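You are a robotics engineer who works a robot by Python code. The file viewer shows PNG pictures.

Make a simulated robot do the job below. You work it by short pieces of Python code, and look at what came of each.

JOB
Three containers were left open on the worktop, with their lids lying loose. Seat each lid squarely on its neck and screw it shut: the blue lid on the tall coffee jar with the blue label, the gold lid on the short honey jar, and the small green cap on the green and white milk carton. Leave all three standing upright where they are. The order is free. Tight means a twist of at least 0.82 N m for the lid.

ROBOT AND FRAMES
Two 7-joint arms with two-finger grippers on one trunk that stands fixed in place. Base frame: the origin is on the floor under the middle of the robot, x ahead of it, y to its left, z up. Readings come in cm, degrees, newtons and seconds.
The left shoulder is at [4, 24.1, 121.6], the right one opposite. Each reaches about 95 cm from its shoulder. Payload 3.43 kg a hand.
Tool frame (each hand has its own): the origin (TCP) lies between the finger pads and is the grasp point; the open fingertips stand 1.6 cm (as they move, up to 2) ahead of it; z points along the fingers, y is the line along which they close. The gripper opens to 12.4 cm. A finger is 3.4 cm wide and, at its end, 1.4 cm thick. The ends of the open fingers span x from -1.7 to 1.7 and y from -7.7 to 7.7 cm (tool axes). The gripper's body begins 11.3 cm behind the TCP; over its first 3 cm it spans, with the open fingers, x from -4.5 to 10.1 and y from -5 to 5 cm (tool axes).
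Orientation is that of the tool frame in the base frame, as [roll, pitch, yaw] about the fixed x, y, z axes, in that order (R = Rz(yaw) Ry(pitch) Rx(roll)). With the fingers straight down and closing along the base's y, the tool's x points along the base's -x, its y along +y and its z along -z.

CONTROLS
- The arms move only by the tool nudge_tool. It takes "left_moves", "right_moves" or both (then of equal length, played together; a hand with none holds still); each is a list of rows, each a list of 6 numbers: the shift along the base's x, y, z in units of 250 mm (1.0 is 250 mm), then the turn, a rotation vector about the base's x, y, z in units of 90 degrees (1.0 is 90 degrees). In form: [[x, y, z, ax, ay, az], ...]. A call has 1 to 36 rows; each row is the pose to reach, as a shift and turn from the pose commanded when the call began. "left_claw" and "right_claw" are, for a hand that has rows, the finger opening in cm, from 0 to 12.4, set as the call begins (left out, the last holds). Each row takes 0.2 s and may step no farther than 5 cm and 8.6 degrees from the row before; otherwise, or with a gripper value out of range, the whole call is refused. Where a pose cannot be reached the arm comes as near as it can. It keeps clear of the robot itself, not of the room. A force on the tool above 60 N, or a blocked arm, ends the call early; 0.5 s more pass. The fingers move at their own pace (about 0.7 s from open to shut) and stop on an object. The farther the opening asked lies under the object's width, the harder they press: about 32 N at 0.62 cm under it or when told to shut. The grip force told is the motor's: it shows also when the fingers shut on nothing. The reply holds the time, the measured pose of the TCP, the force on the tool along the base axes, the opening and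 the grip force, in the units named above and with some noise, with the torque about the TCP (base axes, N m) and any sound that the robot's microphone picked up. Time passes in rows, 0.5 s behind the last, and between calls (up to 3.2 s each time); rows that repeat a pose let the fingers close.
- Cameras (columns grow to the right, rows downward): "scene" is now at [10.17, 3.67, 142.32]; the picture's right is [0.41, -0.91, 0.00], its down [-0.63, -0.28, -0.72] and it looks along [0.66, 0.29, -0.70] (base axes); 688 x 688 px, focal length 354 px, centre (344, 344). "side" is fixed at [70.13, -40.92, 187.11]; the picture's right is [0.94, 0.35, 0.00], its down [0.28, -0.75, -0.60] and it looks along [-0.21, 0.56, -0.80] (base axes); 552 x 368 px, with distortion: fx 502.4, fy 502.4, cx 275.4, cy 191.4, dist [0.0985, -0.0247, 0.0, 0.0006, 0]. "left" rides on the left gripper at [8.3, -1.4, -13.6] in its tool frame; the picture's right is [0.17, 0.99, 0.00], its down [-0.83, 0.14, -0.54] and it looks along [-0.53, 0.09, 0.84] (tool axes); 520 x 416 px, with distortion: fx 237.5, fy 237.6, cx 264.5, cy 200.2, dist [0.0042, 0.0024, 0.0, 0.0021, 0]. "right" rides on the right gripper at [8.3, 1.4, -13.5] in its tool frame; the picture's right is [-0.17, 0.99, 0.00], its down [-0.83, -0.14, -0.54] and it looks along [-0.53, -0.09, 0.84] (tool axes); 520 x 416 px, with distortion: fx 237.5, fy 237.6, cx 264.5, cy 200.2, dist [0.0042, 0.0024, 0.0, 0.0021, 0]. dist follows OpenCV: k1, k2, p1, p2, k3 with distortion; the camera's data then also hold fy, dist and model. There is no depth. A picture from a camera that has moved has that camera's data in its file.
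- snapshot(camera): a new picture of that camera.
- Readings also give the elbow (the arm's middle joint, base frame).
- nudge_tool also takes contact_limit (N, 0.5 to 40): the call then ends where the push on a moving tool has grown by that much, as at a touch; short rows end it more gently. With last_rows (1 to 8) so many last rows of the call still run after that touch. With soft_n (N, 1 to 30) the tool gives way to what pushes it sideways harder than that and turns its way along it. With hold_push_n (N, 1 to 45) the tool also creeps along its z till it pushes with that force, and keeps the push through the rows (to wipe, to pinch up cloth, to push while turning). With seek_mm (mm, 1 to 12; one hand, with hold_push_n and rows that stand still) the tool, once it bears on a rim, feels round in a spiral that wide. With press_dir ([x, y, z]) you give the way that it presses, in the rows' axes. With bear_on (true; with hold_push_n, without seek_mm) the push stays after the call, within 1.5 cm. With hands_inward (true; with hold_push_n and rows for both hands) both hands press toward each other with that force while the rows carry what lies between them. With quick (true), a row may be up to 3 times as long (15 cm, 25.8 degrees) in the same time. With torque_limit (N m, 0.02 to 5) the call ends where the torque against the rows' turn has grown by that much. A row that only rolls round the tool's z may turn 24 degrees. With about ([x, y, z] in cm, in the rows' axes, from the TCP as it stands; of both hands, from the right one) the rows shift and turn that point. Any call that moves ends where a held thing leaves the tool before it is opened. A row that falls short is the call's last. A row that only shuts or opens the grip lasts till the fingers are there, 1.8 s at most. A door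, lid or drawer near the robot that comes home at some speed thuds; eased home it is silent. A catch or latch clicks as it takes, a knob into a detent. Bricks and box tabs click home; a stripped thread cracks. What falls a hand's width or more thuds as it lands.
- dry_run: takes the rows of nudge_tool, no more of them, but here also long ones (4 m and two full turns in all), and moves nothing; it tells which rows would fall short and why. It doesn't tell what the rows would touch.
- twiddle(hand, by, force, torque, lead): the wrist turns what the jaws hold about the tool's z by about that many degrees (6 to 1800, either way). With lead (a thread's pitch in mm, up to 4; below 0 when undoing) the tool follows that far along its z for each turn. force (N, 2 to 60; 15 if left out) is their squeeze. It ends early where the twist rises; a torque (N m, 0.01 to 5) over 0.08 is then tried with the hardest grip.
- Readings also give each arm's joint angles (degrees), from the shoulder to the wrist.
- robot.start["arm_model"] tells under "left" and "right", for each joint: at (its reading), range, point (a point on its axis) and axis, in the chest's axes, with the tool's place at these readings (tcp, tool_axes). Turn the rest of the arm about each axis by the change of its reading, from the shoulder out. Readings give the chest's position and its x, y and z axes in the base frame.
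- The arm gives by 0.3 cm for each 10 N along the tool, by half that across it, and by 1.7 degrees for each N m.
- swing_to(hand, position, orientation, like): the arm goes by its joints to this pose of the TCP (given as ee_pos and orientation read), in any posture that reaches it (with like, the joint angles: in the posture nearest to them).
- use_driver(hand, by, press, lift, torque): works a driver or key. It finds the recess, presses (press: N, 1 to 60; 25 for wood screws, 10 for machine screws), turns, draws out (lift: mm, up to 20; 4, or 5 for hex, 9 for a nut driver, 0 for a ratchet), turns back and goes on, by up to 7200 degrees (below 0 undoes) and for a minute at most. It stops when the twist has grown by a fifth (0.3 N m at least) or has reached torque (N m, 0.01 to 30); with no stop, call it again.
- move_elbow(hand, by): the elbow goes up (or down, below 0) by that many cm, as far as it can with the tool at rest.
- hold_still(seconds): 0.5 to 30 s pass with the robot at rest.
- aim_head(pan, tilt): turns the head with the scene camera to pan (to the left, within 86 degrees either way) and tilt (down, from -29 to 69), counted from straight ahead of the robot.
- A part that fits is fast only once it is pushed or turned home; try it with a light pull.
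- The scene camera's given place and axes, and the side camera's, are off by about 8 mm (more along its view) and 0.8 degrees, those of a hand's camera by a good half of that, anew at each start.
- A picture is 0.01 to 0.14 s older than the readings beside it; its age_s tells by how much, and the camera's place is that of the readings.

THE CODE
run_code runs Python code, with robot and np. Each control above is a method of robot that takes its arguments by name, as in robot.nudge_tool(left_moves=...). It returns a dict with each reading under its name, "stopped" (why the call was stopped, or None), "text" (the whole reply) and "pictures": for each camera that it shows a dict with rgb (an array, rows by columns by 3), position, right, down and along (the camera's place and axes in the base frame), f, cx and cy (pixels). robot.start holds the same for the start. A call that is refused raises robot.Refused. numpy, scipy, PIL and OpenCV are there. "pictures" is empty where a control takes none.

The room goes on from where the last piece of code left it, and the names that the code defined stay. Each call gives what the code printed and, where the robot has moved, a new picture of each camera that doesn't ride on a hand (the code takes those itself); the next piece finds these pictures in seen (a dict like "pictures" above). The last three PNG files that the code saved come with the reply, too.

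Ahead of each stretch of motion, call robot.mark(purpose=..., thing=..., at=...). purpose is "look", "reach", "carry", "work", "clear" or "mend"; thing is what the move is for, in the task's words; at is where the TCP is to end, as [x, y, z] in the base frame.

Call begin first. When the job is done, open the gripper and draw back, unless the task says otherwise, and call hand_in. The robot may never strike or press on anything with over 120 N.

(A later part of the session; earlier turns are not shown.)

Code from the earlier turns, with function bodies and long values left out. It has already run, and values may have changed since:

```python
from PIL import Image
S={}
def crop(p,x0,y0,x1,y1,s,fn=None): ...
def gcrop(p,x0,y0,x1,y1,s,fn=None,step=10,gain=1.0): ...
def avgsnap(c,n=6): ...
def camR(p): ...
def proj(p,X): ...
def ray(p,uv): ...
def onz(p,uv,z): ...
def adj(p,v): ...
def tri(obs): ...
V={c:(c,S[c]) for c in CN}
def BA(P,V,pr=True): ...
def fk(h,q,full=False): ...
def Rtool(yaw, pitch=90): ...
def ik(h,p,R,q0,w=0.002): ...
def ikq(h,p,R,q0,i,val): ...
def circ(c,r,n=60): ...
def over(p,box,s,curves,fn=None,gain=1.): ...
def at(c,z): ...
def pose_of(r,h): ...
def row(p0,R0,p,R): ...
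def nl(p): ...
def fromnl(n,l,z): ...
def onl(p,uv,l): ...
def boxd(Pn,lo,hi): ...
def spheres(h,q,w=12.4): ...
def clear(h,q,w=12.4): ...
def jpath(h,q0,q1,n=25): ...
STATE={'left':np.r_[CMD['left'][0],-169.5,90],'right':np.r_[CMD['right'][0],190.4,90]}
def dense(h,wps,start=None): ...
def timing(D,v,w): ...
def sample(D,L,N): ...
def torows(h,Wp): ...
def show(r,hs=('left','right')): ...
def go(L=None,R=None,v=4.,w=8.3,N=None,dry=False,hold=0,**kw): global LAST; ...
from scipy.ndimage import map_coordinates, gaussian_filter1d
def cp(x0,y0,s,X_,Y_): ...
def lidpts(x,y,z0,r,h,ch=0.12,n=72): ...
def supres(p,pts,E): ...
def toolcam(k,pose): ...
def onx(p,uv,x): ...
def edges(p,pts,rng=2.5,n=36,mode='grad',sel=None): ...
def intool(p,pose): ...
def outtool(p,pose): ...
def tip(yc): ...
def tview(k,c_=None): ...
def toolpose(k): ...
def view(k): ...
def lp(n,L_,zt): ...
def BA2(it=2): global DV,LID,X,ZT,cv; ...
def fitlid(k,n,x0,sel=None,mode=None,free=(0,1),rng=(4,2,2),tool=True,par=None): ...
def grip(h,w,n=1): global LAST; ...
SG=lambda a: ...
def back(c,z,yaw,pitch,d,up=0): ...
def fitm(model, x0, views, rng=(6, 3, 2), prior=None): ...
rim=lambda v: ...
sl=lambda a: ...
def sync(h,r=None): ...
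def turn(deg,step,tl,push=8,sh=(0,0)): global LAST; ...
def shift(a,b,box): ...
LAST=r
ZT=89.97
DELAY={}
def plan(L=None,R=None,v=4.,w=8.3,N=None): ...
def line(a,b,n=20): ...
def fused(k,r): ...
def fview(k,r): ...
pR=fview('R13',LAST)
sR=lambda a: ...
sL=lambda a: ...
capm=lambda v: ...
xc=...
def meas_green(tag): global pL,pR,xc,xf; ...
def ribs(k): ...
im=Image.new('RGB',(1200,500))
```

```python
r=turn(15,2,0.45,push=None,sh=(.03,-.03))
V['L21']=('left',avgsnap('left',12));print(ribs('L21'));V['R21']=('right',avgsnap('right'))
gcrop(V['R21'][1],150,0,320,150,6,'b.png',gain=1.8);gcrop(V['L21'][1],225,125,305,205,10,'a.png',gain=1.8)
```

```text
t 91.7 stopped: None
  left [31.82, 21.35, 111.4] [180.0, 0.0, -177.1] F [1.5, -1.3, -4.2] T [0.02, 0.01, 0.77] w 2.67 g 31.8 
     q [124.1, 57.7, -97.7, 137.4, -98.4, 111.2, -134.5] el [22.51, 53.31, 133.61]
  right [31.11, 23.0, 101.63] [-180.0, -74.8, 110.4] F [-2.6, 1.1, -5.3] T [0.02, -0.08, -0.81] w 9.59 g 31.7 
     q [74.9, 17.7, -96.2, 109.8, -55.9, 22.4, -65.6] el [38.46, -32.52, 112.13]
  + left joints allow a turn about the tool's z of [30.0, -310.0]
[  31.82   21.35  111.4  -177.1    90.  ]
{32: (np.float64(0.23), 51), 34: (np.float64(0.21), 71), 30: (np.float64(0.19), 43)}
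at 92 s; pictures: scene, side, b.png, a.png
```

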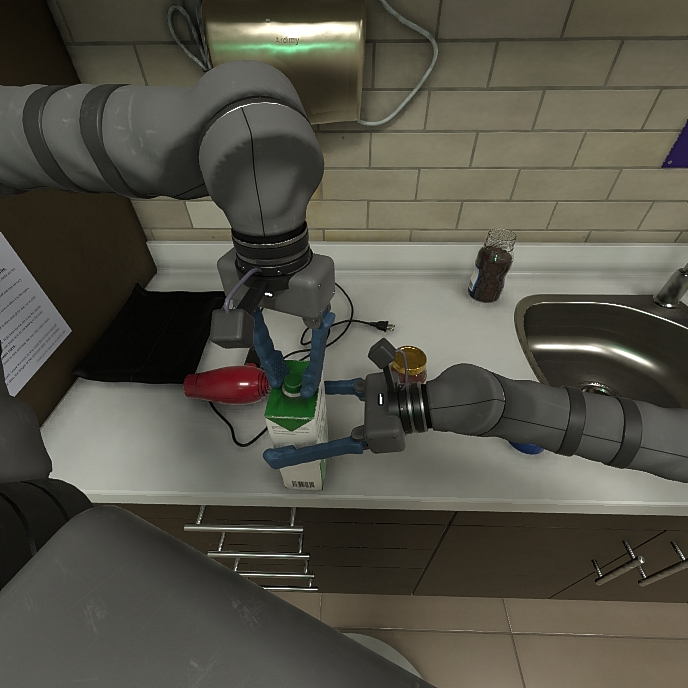

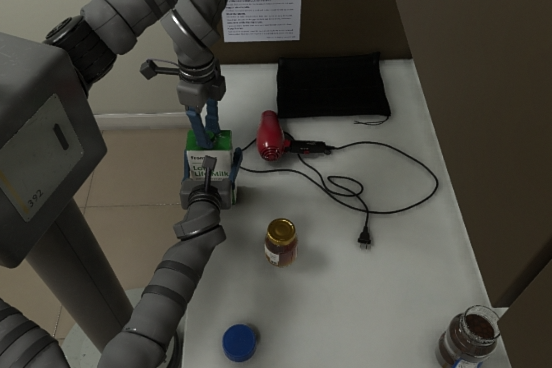

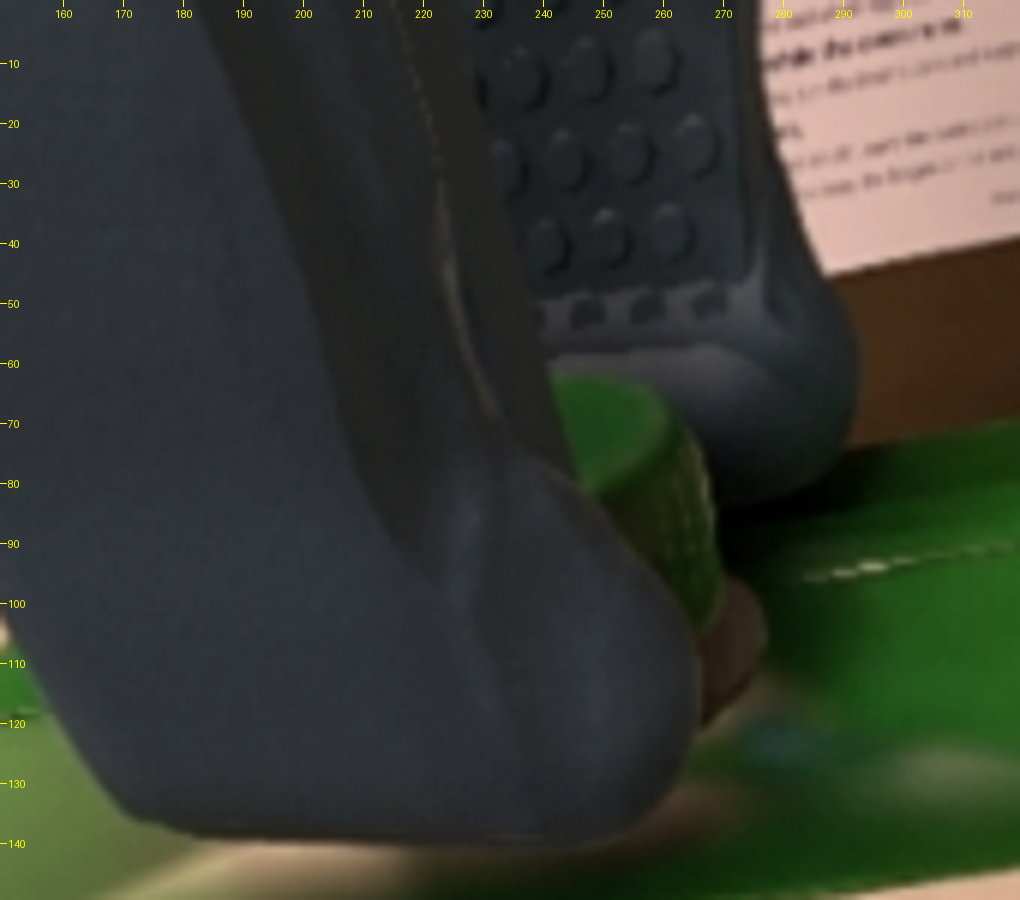

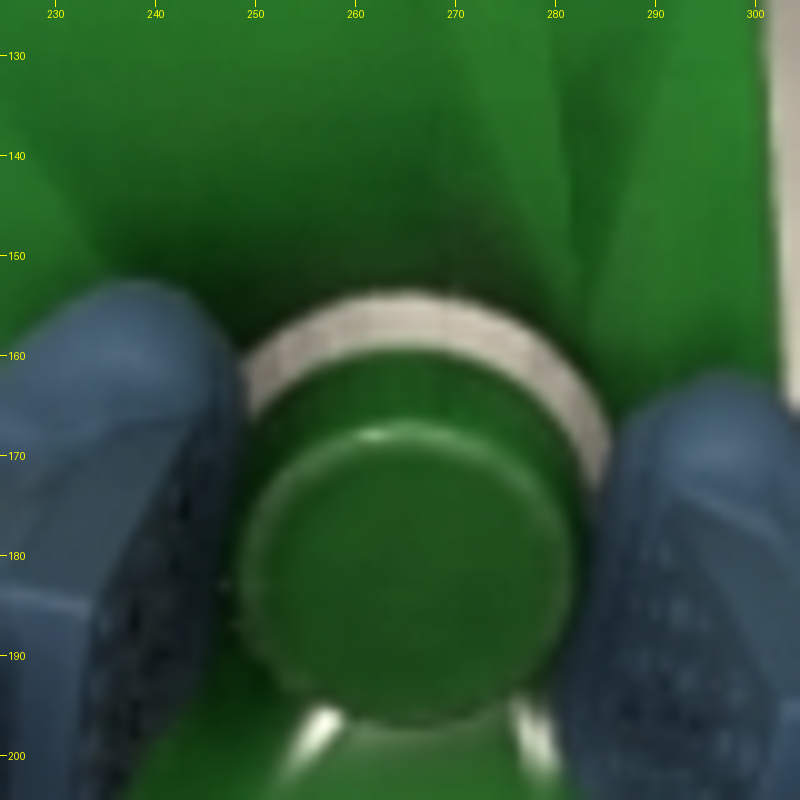

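```python
r=turn(14,2,0.4,push=1,sh=(.03,-.02))
V['L22']=('left',avgsnap('left',12));print(ribs('L22'));V['R22']=('right',avgsnap('right'))
im=Image.new('RGB',(1200,800))
for i,k in enumerate(['R21','R22']): im.paste(gcrop(V[k][1],225,50,285,130,10,gain=2.5),(600*i,0))
im.save('a.png');gcrop(V['L22'][1],225,125,305,205,10,'b.png',gain=1.8)
```

```text
t 93.6 stopped: None
  left [31.79, 21.22, 111.34] [179.9, 0.0, 168.6] F [-0.6, -0.9, 0.0] T [0.0, -0.01, 0.52] w 2.72 g 31.8 
     q [124.2, 57.5, -98.1, 137.3, -98.4, 111.1, -148.8] el [22.54, 53.28, 133.74]
  right [31.15, 22.99, 101.62] [-179.3, -74.8, 110.1] F [2.0, 0.9, -5.6] T [0.11, 0.04, -0.55] w 9.59 g 31.5 
     q [74.4, 17.6, -95.6, 109.4, -55.7, 23.5, -66.6] el [38.25, -32.36, 111.87]
  + left joints allow a turn about the tool's z of [20.0, -340.0]
[  31.79   21.22  111.34 -191.4    90.  ]
{36: (np.float64(0.39), -34), 34: (np.float64(0.36), -51), 38: (np.float64(0.34), -25)}
at 94 s; pictures: scene, side, a.png, b.png
```

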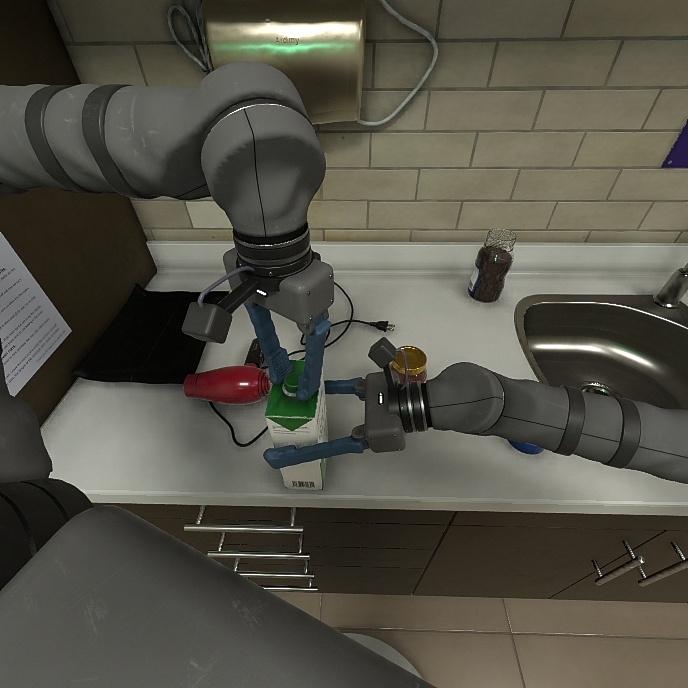

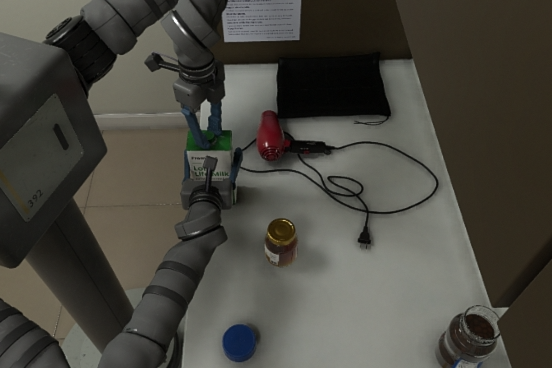

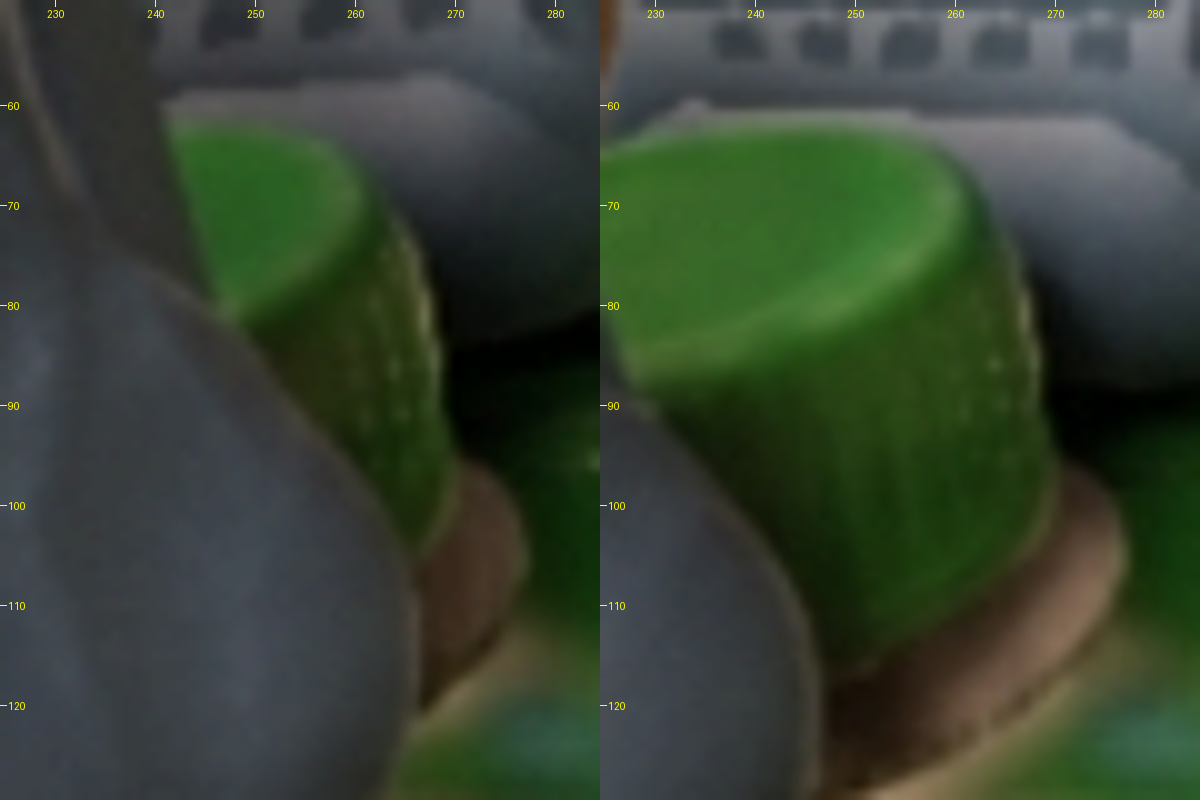

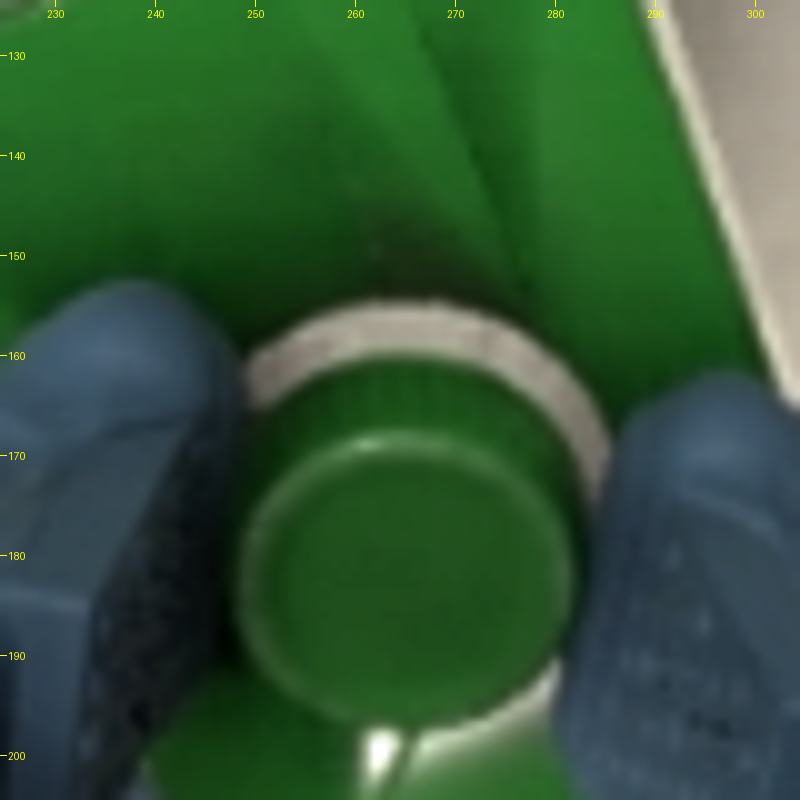

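```python
import io,contextlib
def qturn(*a,**k):
    with contextlib.redirect_stdout(io.StringIO()): r=turn(*a,**k)
    print(r['stopped'],'j7',r['left_joint angles'][6],'z',r['left_ee_pos'][2],'T',r['left_wrist_torque'][2],r['right_wrist_torque'][2],'w',r['left_width'],'F',r['left_contact_force'],'Rq6',r['right_joint angles'][5],[ (k,r[k]) for k in r if 'sound' in k or 'heard' in k]);return r
ims=[V['R22'][1]]
for dg in [7,2.5,2.5]:
    r=qturn(dg,2.5,1.0,push=None);ims.append(avgsnap('right',8))
    if (r['left_wrist_torque'][2]-r['right_wrist_torque'][2])/2>0.88: break
im=Image.new('RGB',(1280,560))
for i,p in enumerate(ims): im.paste(gcrop(p,238,55,278,125,8,gain=3),(320*i,0))
im.save('a.png')
```

```text
None j7 -155.3 z 111.32 T 0.63 -0.66 w 2.63 F [0.6, -0.5, -0.5] Rq6 23.0 []
None j7 -157.6 z 111.31 T 0.76 -0.76 w 2.63 F [0.7, -1.0, 0.3] Rq6 22.8 []
None j7 -160.5 z 111.31 T 0.8 -0.79 w 2.68 F [-1.2, -1.6, 1.1] Rq6 22.6 []
at 96 s; pictures: scene, side, a.png
```

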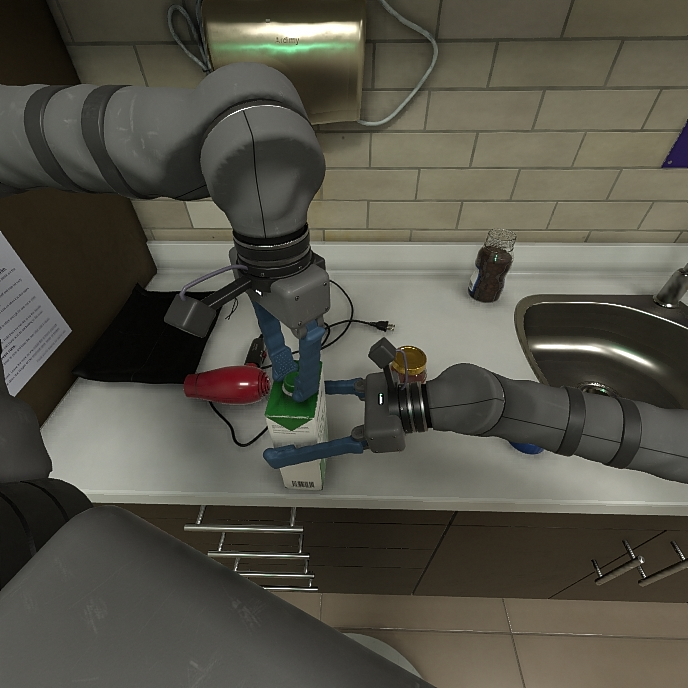

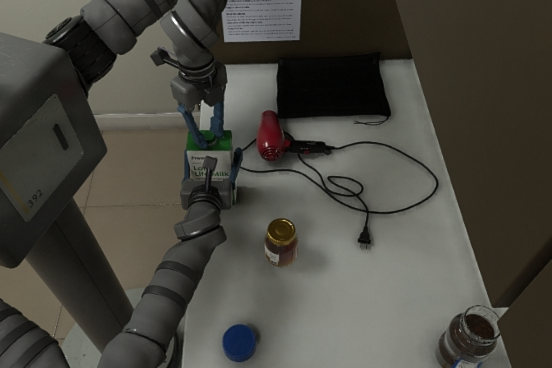

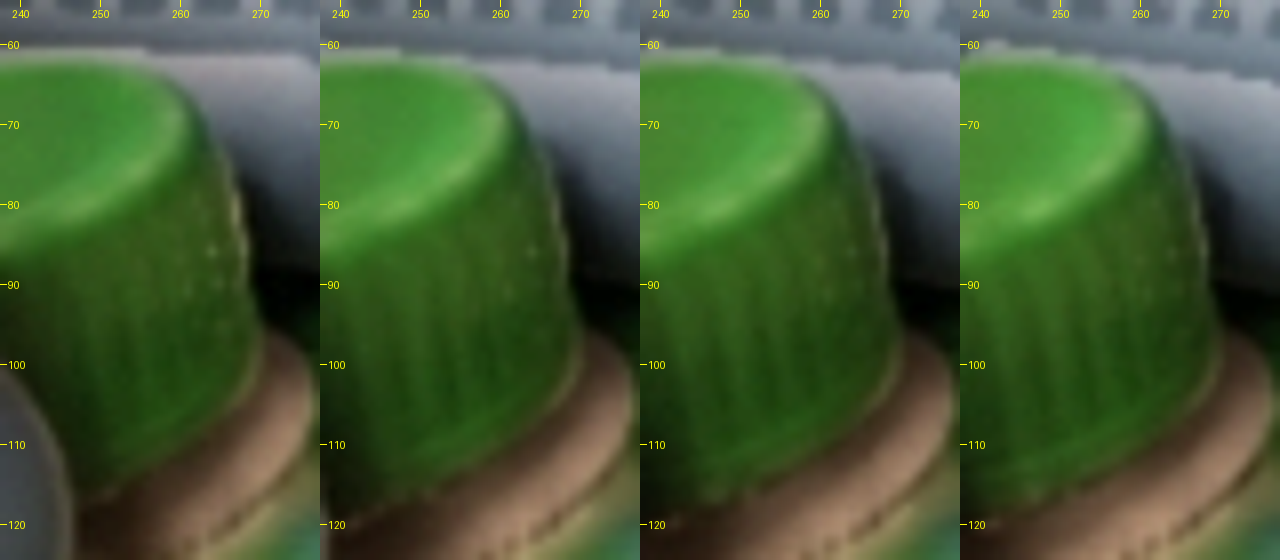

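```python
def roll(deg,step=22,**kw):
    global LAST
    n=int(np.ceil(abs(deg)/step));j0=LAST['left_joint angles'][6]
    r=robot.nudge_tool(left_moves=[[0,0,0,0,0,deg*(i+1)/n/90] for i in range(n)],**kw);LAST=r
    STATE['left'][3]+=r['left_joint angles'][6]-j0;sync('left');show(r,['left']);return r
r=grip('left',3.8);G0=avgsnap('right',8)
r=roll(95)
r=grip('left',0)
V['L23']=('left',avgsnap('left'));print(fitlid('L23','green',[0,0,1.95],par=(1.29,1.08),sel=lambda a:240<a<300)[:2])
r=qturn(40,10,0.88,push=None)
gcrop(G0,170,30,300,140,8,'a.png',gain=2.5);gcrop(avgsnap('right'),170,30,300,140,8,'b.png',gain=2.5)
```

```text
t 96.6 stopped: None
  left [31.82, 21.18, 111.29] [179.6, 0.2, 156.1] F [-0.4, -0.4, 0.3] T [-0.03, -0.02, -0.01] w 3.7 g 0.2 
     q [124.4, 57.4, -98.2, 137.5, -98.6, 110.9, -161.0] el [22.61, 53.06, 133.7]
  + left_mean force [-0.43, -0.46, 0.07]
  + right_mean force [0.89, -0.07, -6.02]
  + left joints allow a turn about the tool's z of [10.0, -350.0]
t 98.2 stopped: None
  left [31.96, 21.32, 111.07] [179.5, 0.2, -109.2] F [0.5, 0.1, -0.7] T [0.02, -0.03, 0.0] w 3.7 g 0.1 
     q [120.1, 57.4, -93.8, 137.1, -100.6, 114.2, -67.1] el [23.43, 53.37, 132.56]
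  + left joints allow a turn about the tool's z of [100.0, -240.0]
t 99.2 stopped: None
  left [31.92, 21.35, 111.02] [179.2, 0.1, -109.2] F [-2.1, 0.2, 0.6] T [0.02, 0.06, 0.02] w 2.73 g 31.7 
     q [120.0, 57.4, -93.9, 137.0, -100.6, 114.3, -67.1] el [23.57, 53.03, 132.69]
  + left_mean force [-0.68, 0.06, 0.18]
  + right_mean force [0.44, -0.93, -6.5]
  + left joints allow a turn about the tool's z of [100.0, -240.0]
(array([ 0.29, -0.03,  1.95]), 0.11)
None j7 -105.7 z 111.3 T 0.42 -0.44 w 2.65 F [1.5, -0.3, -1.3] Rq6 23.7 []
at 102 s; pictures: scene, side, a.png, b.png
```

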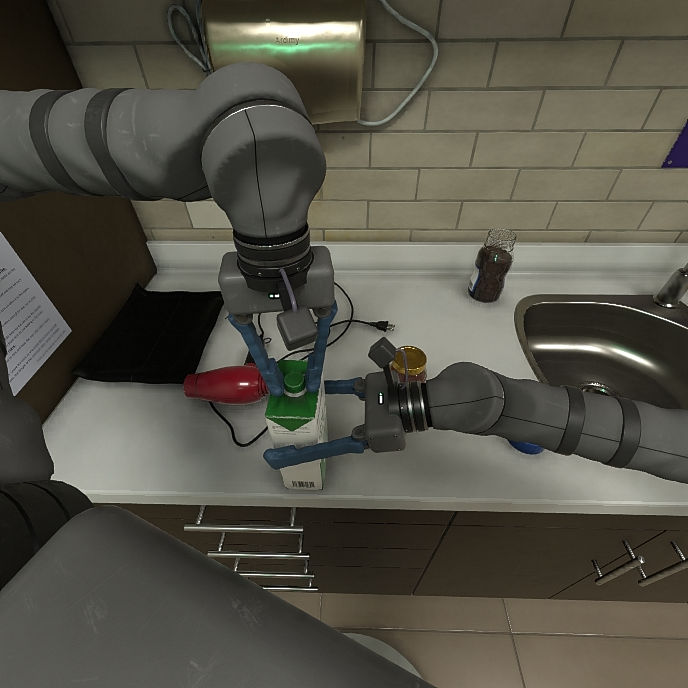

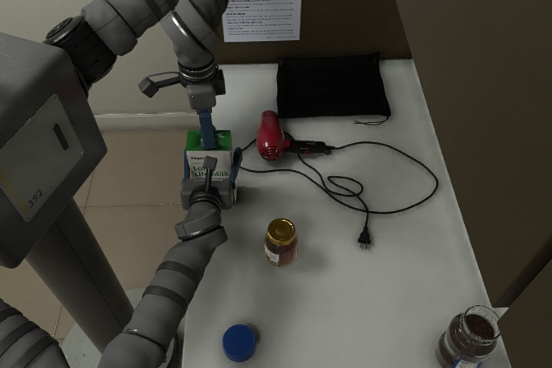

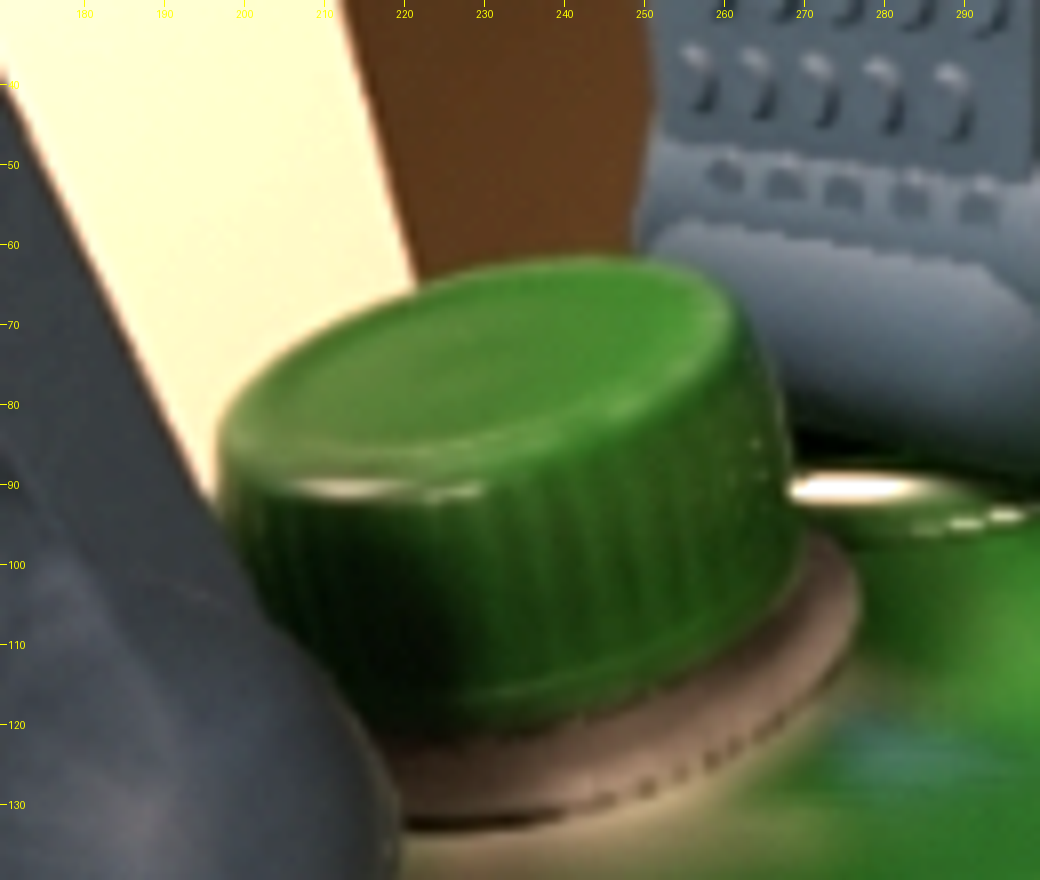

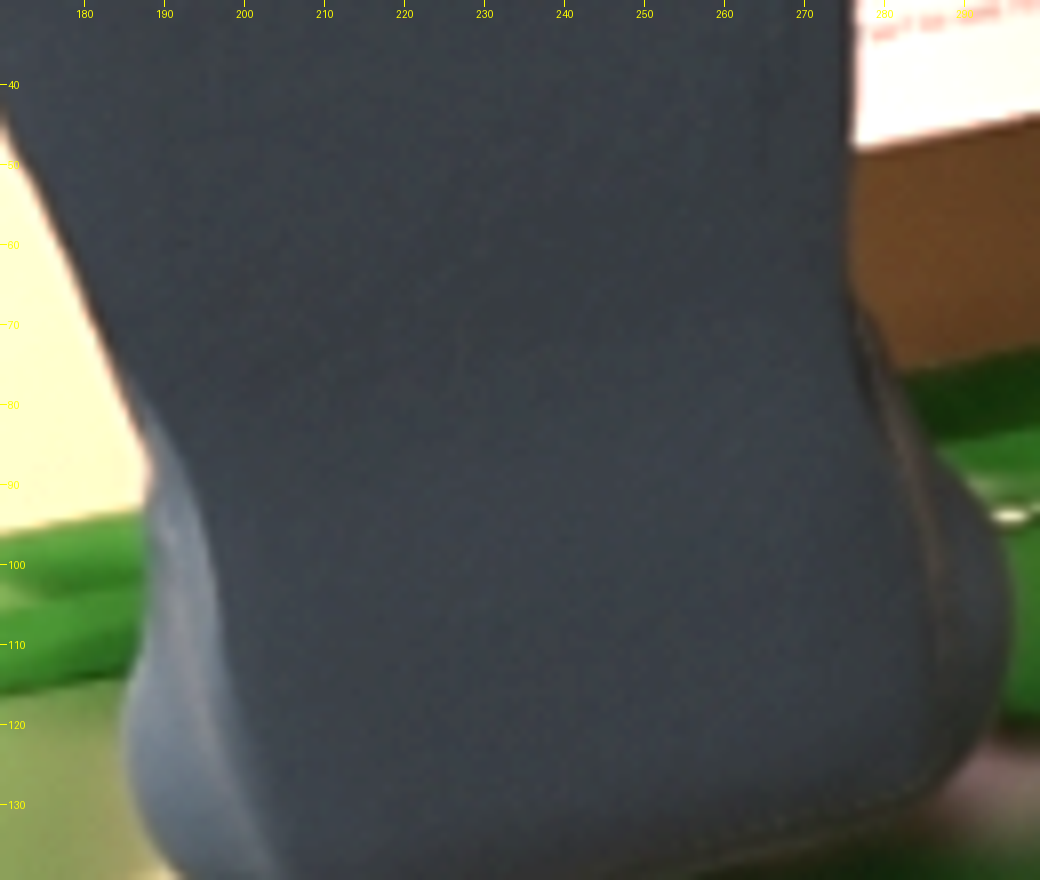

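```python
j0=LAST['left_joint angles'][6]
r=robot.nudge_tool(left_moves=[[0,0,0,0,0,-a/90] for a in(23.5,47,53.5)]);LAST=r
STATE['left'][3]+=r['left_joint angles'][6]-j0;sync('left');show(r)
G1=avgsnap('right',12)
pG=dict(fview('R22',LAST))
pG['rgb']=G0['rgb']
xg,e=fitm(lambda v:lidpts(v[0],v[1],v[2],1.27,1.08,.12,120),xc[:3]-[0,0,.3],[(pG,lambda a:20<a<90 or 190<a<290,'grad')],rng=(5,2,1.5));print(nl(xg),e)
def unroll(p):
    a=np.radians(np.arange(-67.3-10,-67.3+65,.25));g=p['rgb'][:,:,1].astype(float);out=[]
    for z in np.linspace(.25,.7,10):
        uv=proj(pG,np.c_[xg[0]+1.3*np.cos(a),xg[1]+1.3*np.sin(a),np.full(len(a),xg[2]+z)]);out.append(map_coordinates(g,[uv[:,1],uv[:,0]],order=3))
    o=np.mean(out,0);o=o-gaussian_filter1d(o,20);w=np.hanning(len(a));a=a-a.mean()
    return {n:(round(float(abs(f)),2),round(float(np.degrees(np.angle(f))/n),2)) for n in(32,36,40) for f in[(o*w*np.exp(-1j*n*a)).sum()/w.sum()]}
for p in ims+[G0,G1]: print(unroll(p),shift(G0,p,(255,108,290,135)))
im=Image.new('RGB',(1200,640))
for i,p in enumerate([ims[-1],G0,G1]): im.paste(gcrop(p,228,55,278,135,8,gain=3),(400*i,0))
im.save('a.png')
```

```text
t 102.9 stopped: None
  left [31.86, 21.18, 111.28] [179.5, -0.2, 158.8] F [-0.1, 1.4, -0.3] T [0.06, -0.05, 0.7] w 2.65 g 32.0 
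     q [124.5, 57.1, -98.3, 137.5, -98.3, 110.9, -158.2] el [22.67, 53.36, 133.96]
  right [31.18, 22.93, 101.61] [-179.3, -75.2, 109.7] F [1.0, -2.5, -4.6] T [0.24, 0.05, -0.71] w 9.59 g 32.1 
     q [74.2, 17.9, -95.6, 109.7, -55.7, 22.9, -66.4] el [38.4, -32.52, 111.66]
  + left joints allow a turn about the tool's z of [10.0, -350.0]
[ 37.7    6.79 109.55] [0.42]
{32: (0.38, 5.22), 36: (0.32, -4.76), 40: (0.16, 4.13)} (1.125, -0.375, 0.821)
{32: (0.27, 4.6), 36: (0.32, 4.27), 40: (0.46, 3.57)} (0.25, -0.25, 0.947)
{32: (0.12, 3.55), 36: (0.39, 3.82), 40: (0.5, 3.85)} (0.125, -0.25, 0.956)
{32: (0.2, 3.23), 36: (0.43, 3.9), 40: (0.53, 3.85)} (0.125, -0.375, 0.956)
{32: (0.17, 2.47), 36: (0.44, 3.06), 40: (0.57, 3.01)} (0.0, 0.0, 1.0)
{32: (0.16, 3.68), 36: (0.39, 3.98), 40: (0.51, 3.88)} (0.375, 0.125, 0.938)
at 103 s; pictures: scene, side, a.png
```

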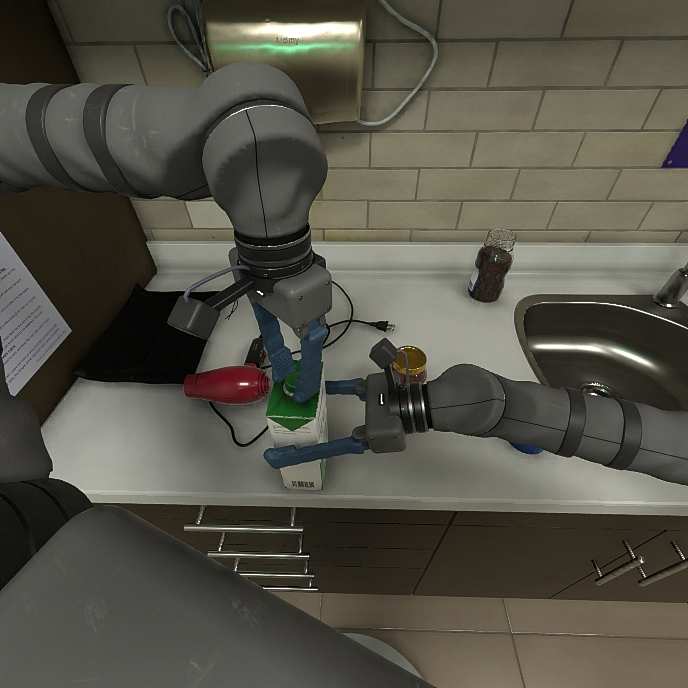

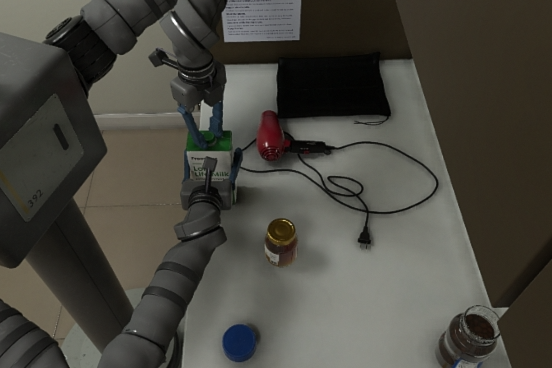

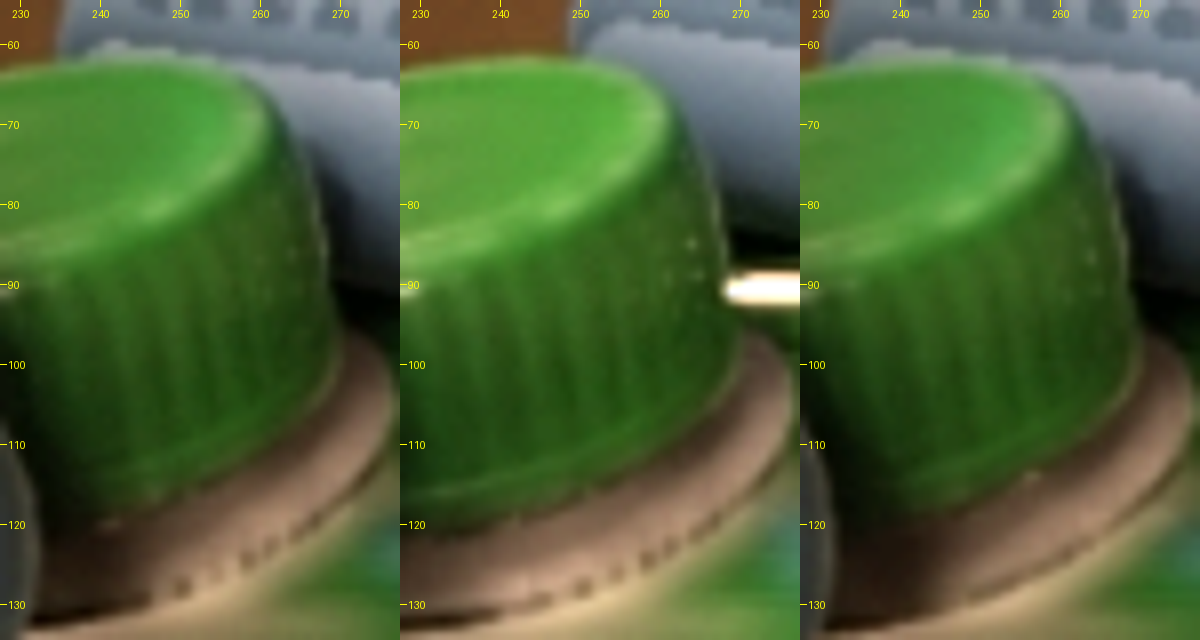

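```python
pB=dict(pR)
def withimg(p): q=dict(pB);q['rgb']=p['rgb'];return q
res={}
for nm,p,z in [('R14',V['R14'][1],110.5),('R15',V['R15'][1],109.69),('G0',G0,109.4)]:
    q=withimg(p)
    v,e=fitm(lambda v:lidpts(*fromnl(v[0],7.34,v[1]),1.27,1.08,.12,120),[37.55,z],[(q,lambda a:20<a<80 or 195<a<280,'grad')],rng=(5,2,1.5))
    c=fromnl(v[0],7.34,v[1]);g=p['rgb'][:,:,1].astype(float)
    for lo,hi in[(-55,0),(0,55)]:
        a=np.radians(np.arange(lo,hi,.25));out=[]
        for dz in np.linspace(.3,.7,10):
            b=a+np.radians(-67.3)
            uv=proj(q,np.c_[c[0]+1.3*np.cos(b),c[1]+1.3*np.sin(b),np.full(len(a),c[2]+dz)]);out.append(map_coordinates(g,[uv[:,1],uv[:,0]],order=3))
        o=np.mean(out,0);o=o-gaussian_filter1d(o,20);w=np.hanning(len(a));a=a-a.mean()
        print(nm,v,e,(lo,hi),{n:(round(float(abs(f)),2),round(float(np.degrees(np.angle(f))))) for n in(30,32,34,36,38,40,42) for f in[(o*w*np.exp(-1j*n*a)).sum()/w.sum()]})
print(shift(V['R16'][1],G0,(190,68,212,95)),shift(V['R16'][1],G0,(160,190,300,260)),shift(V['R15'][1],G0,(160,190,300,260)))
im=Image.new('RGB',(1200,640))
for i,p in enumerate([V['R15'][1],V['R16'][1],G0]): im.paste(gcrop(p,185,55,235,135,8,gain=2.5),(400*i,0))
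im.save('a.png')
```

```text
R14 [ 37.45 110.58] [0.28] (-55, 0) {30: (0.24, 11), 32: (0.32, -13), 34: (0.42, -31), 36: (0.52, -44), 38: (0.58, -53), 40: (0.57, -61), 42: (0.49, -68)}
R14 [ 37.45 110.58] [0.28] (0, 55) {30: (0.87, 170), 32: (1.17, 169), 34: (1.38, 169), 36: (1.44, 169), 38: (1.34, 170), 40: (1.1, 171), 42: (0.79, 172)}
R15 [ 37.6  109.71] [0.2] (-55, 0) {30: (0.36, 55), 32: (0.48, 46), 34: (0.59, 37), 36: (0.64, 29), 38: (0.64, 21), 40: (0.56, 14), 42: (0.45, 6)}
R15 [ 37.6  109.71] [0.2] (0, 55) {30: (0.75, -127), 32: (1.01, -127), 34: (1.22, -127), 36: (1.31, -126), 38: (1.26, -125), 40: (1.09, -125), 42: (0.83, -124)}
G0 [ 37.61 109.4 ] [0.55] (-55, 0) {30: (0.19, 59), 32: (0.23, 62), 34: (0.24, 69), 36: (0.23, 80), 38: (0.22, 93), 40: (0.2, 108), 42: (0.18, 120)}
G0 [ 37.61 109.4 ] [0.55] (0, 55) {30: (0.51, -107), 32: (0.67, -103), 34: (0.8, -101), 36: (0.87, -100), 38: (0.85, -100), 40: (0.75, -100), 42: (0.6, -102)}
(-11.375, -8.0, 0.187) (0.0, 0.0, 0.998) (0.0, 0.0, 0.999)
at 103 s; pictures: a.png
```

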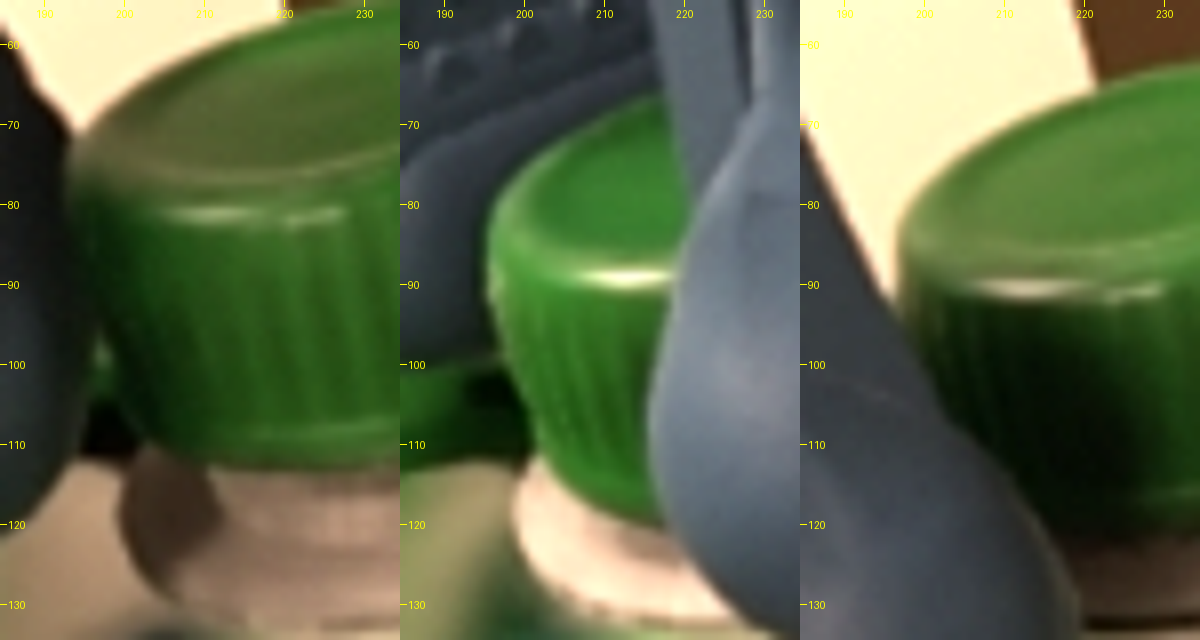

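```python
gcrop(S['right'],100,170,290,360,5,'a.png',gain=1.8);gcrop(S['left'],0,110,200,320,5,'b.png',gain=1.6);gcrop(S['scene'],560,150,688,340,5,'c.png',gain=1.3)
for k,uv in[('right',(183,302)),('left',(35,257)),('scene',(668,299))]: p=onz(view(k),uv,ZT);print(p,nl(p))
```

```text
[105.44 -38.95  89.97] [ 82.24 -76.62  89.97]
[104.47 -38.94  89.97] [ 81.35 -76.24  89.97]
[105.49 -39.61  89.97] [ 82.03 -77.25  89.97]
at 103 s; pictures: a.png, b.png, c.png
```

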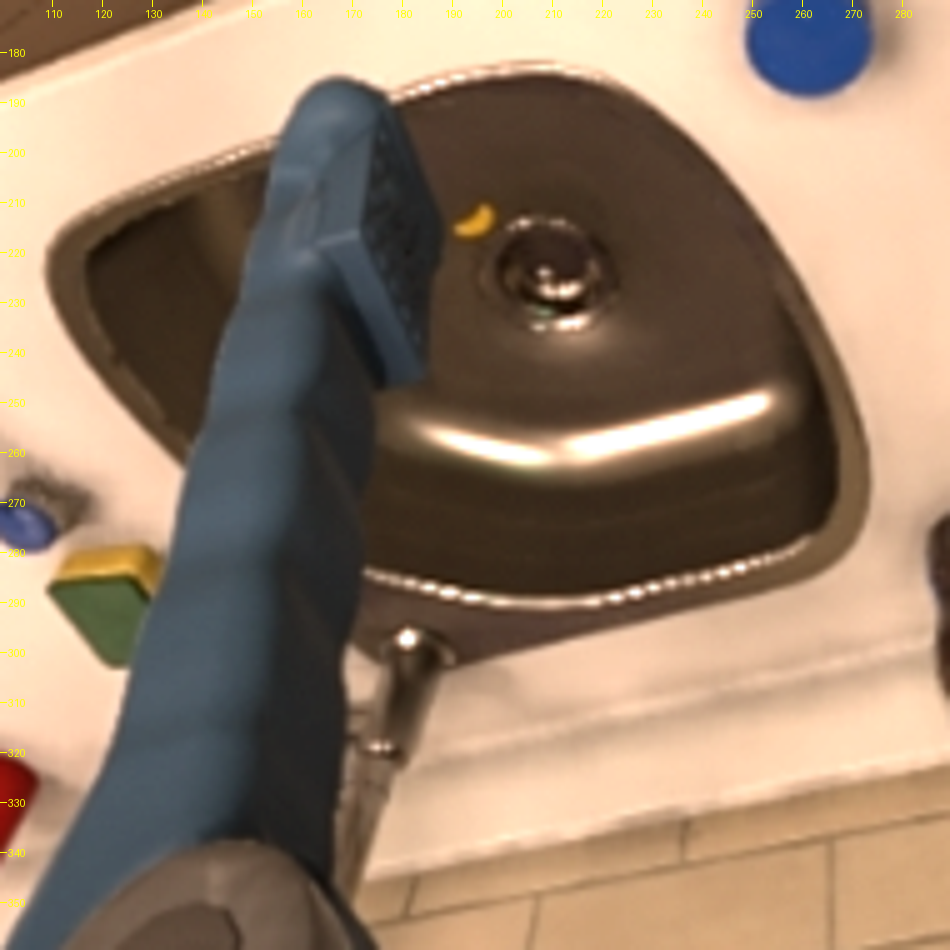

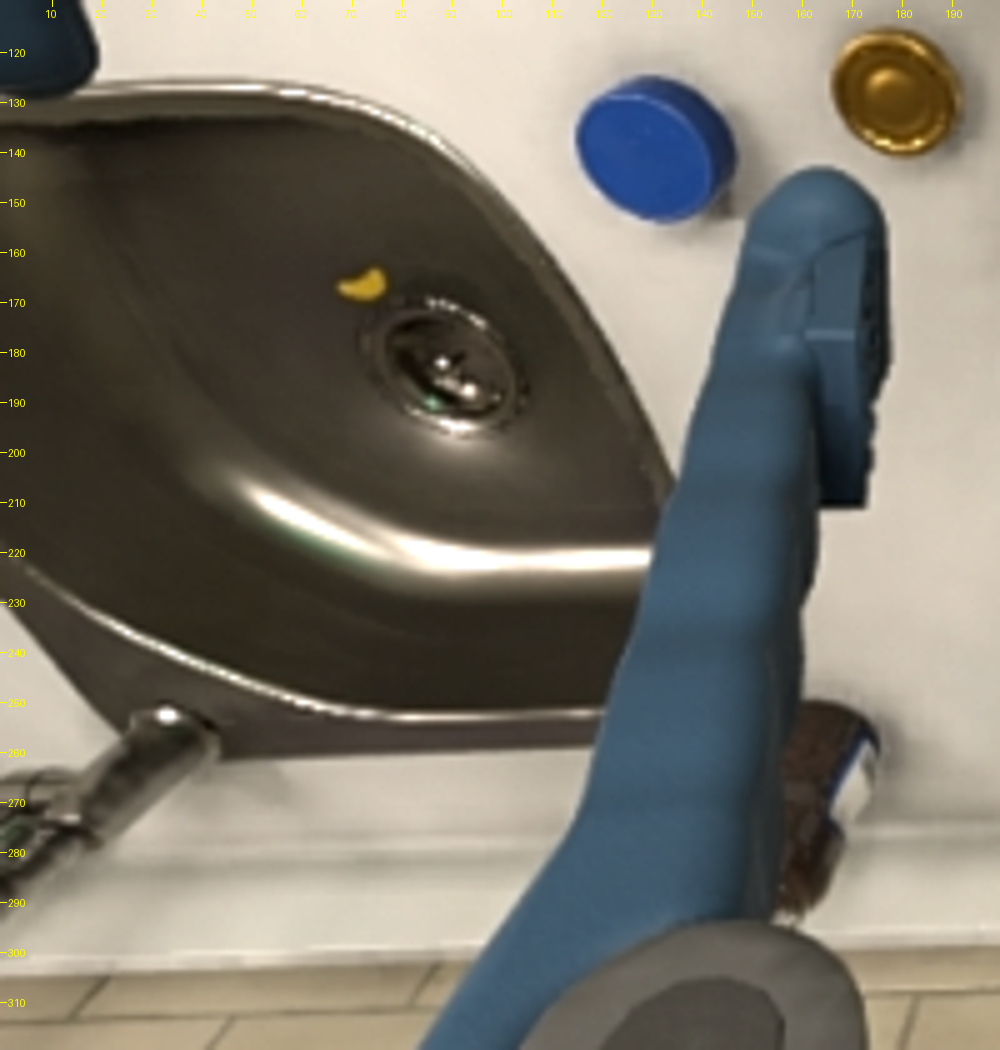

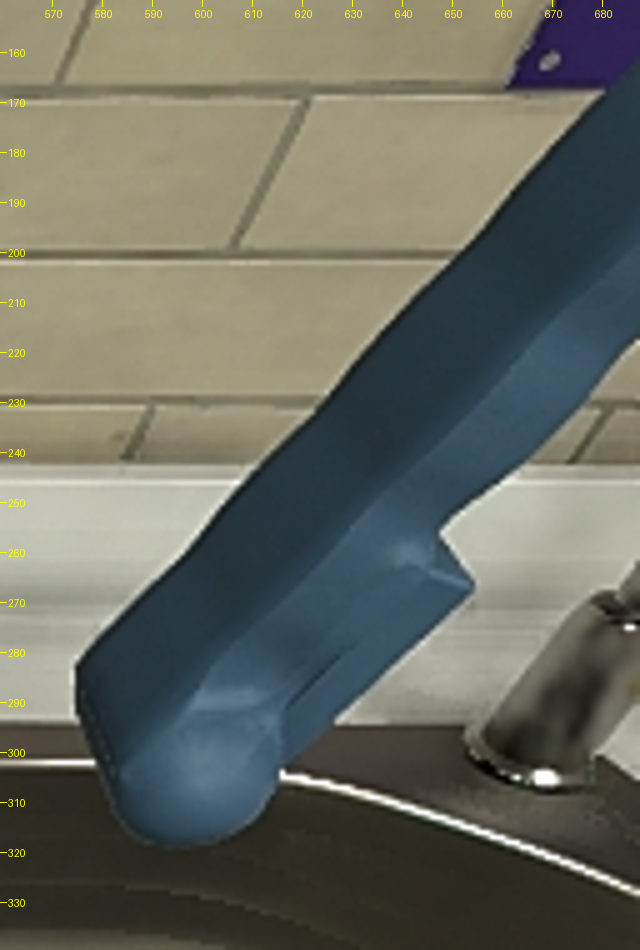

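```python
print('cord',nl(onz(view('scene'),(243,445),ZT+.2)))
robot.mark(purpose='clear',thing='green cap',at=[float(v) for v in fromnl(47,1,118)])
r=grip('left',3.9);sync('left');s=STATE['left'].copy();print(s)
Lw=[[s[0],s[1],115.5,s[3]+8,90],list(fromnl(44,4,118))+[s[3]+45,90],list(fromnl(47,1,118))+[s[3]+125,90]]
CB=fromnl(35.5,19.3,101.5)
Rw=[list(fromnl(37.5,9.8,102.8))+[113.3,15],list(fromnl(35.9,14,103.2))+[113.3,15],list(fromnl(35.5,19.1,102.8))+[113.3,15],list(CB)+[113.3,15]]
robot.mark(purpose='carry',thing='milk carton',at=[float(v) for v in CB])
DELAY.update(left=(0,18),right=(7,12))
r=go(L=Lw,R=Rw,left_claw=8.2);DELAY.clear()
print(nl(np.array(r['right_ee_pos'])),clear('left',np.array(r['left_joint angles']),8))
V['R24']=('right',avgsnap('right'));gcrop(V['R24'][1],0,0,520,416,2,'b.png',20,1.5)
print(shift(V['R12'][1],V['R24'][1],(245,280,340,325)),shift(V['R12'][1],V['R24'][1],(390,150,490,280)))
```

```text
cord [40.26 18.31 90.17]
t 104.3 stopped: None
  left [31.88, 21.19, 111.3] [179.6, 0.0, 157.6] F [0.4, 0.8, 0.2] T [0.0, 0.03, -0.01] w 3.93 g 0.0 
     q [124.5, 57.1, -98.3, 137.5, -98.3, 110.9, -159.3] el [22.67, 53.36, 133.96]
  + left_mean force [-0.1, 0.46, -0.79]
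  + right_mean force [-0.21, -0.8, -5.94]
  + left joints allow a turn about the tool's z of [10.0, -350.0]
[  31.88   21.19  111.3  -202.4    90.  ]
t 108.5 stopped: None
  left [42.86, 19.22, 117.9] [180.0, 0.0, -77.7] F [0.7, 0.2, 0.4] T [0.01, 0.01, 0.03] w 8.22 g 0.0 
     q [122.5, 45.8, -95.4, 111.9, -104.1, 121.9, -52.6] el [27.62, 48.07, 136.46]
  right [25.23, 31.3, 101.57] [-179.3, -74.9, 111.1] F [-0.4, -0.4, -3.0] T [0.1, 0.1, 0.05] w 9.59 g 31.4 
     q [80.3, 2.6, -103.4, 106.1, -56.1, 8.6, -52.7] el [39.68, -22.49, 114.58]
  + left joints allow a turn about the tool's z of [120.0, -240.0]
  + right joints allow a turn about the tool's z of [350.0, -130.0]
[ 35.35  19.14 101.57] {'cab': 14.9, 'handle': 20.9, 'carton': 12.7, 'top': 26.6, 'dryer': 23.6, 'honey': 17.7, 'upper': 5.2}
(0.0, -0.25, 0.995) (-0.25, -0.25, 0.985)
at 109 s; pictures: scene, side, b.png
```

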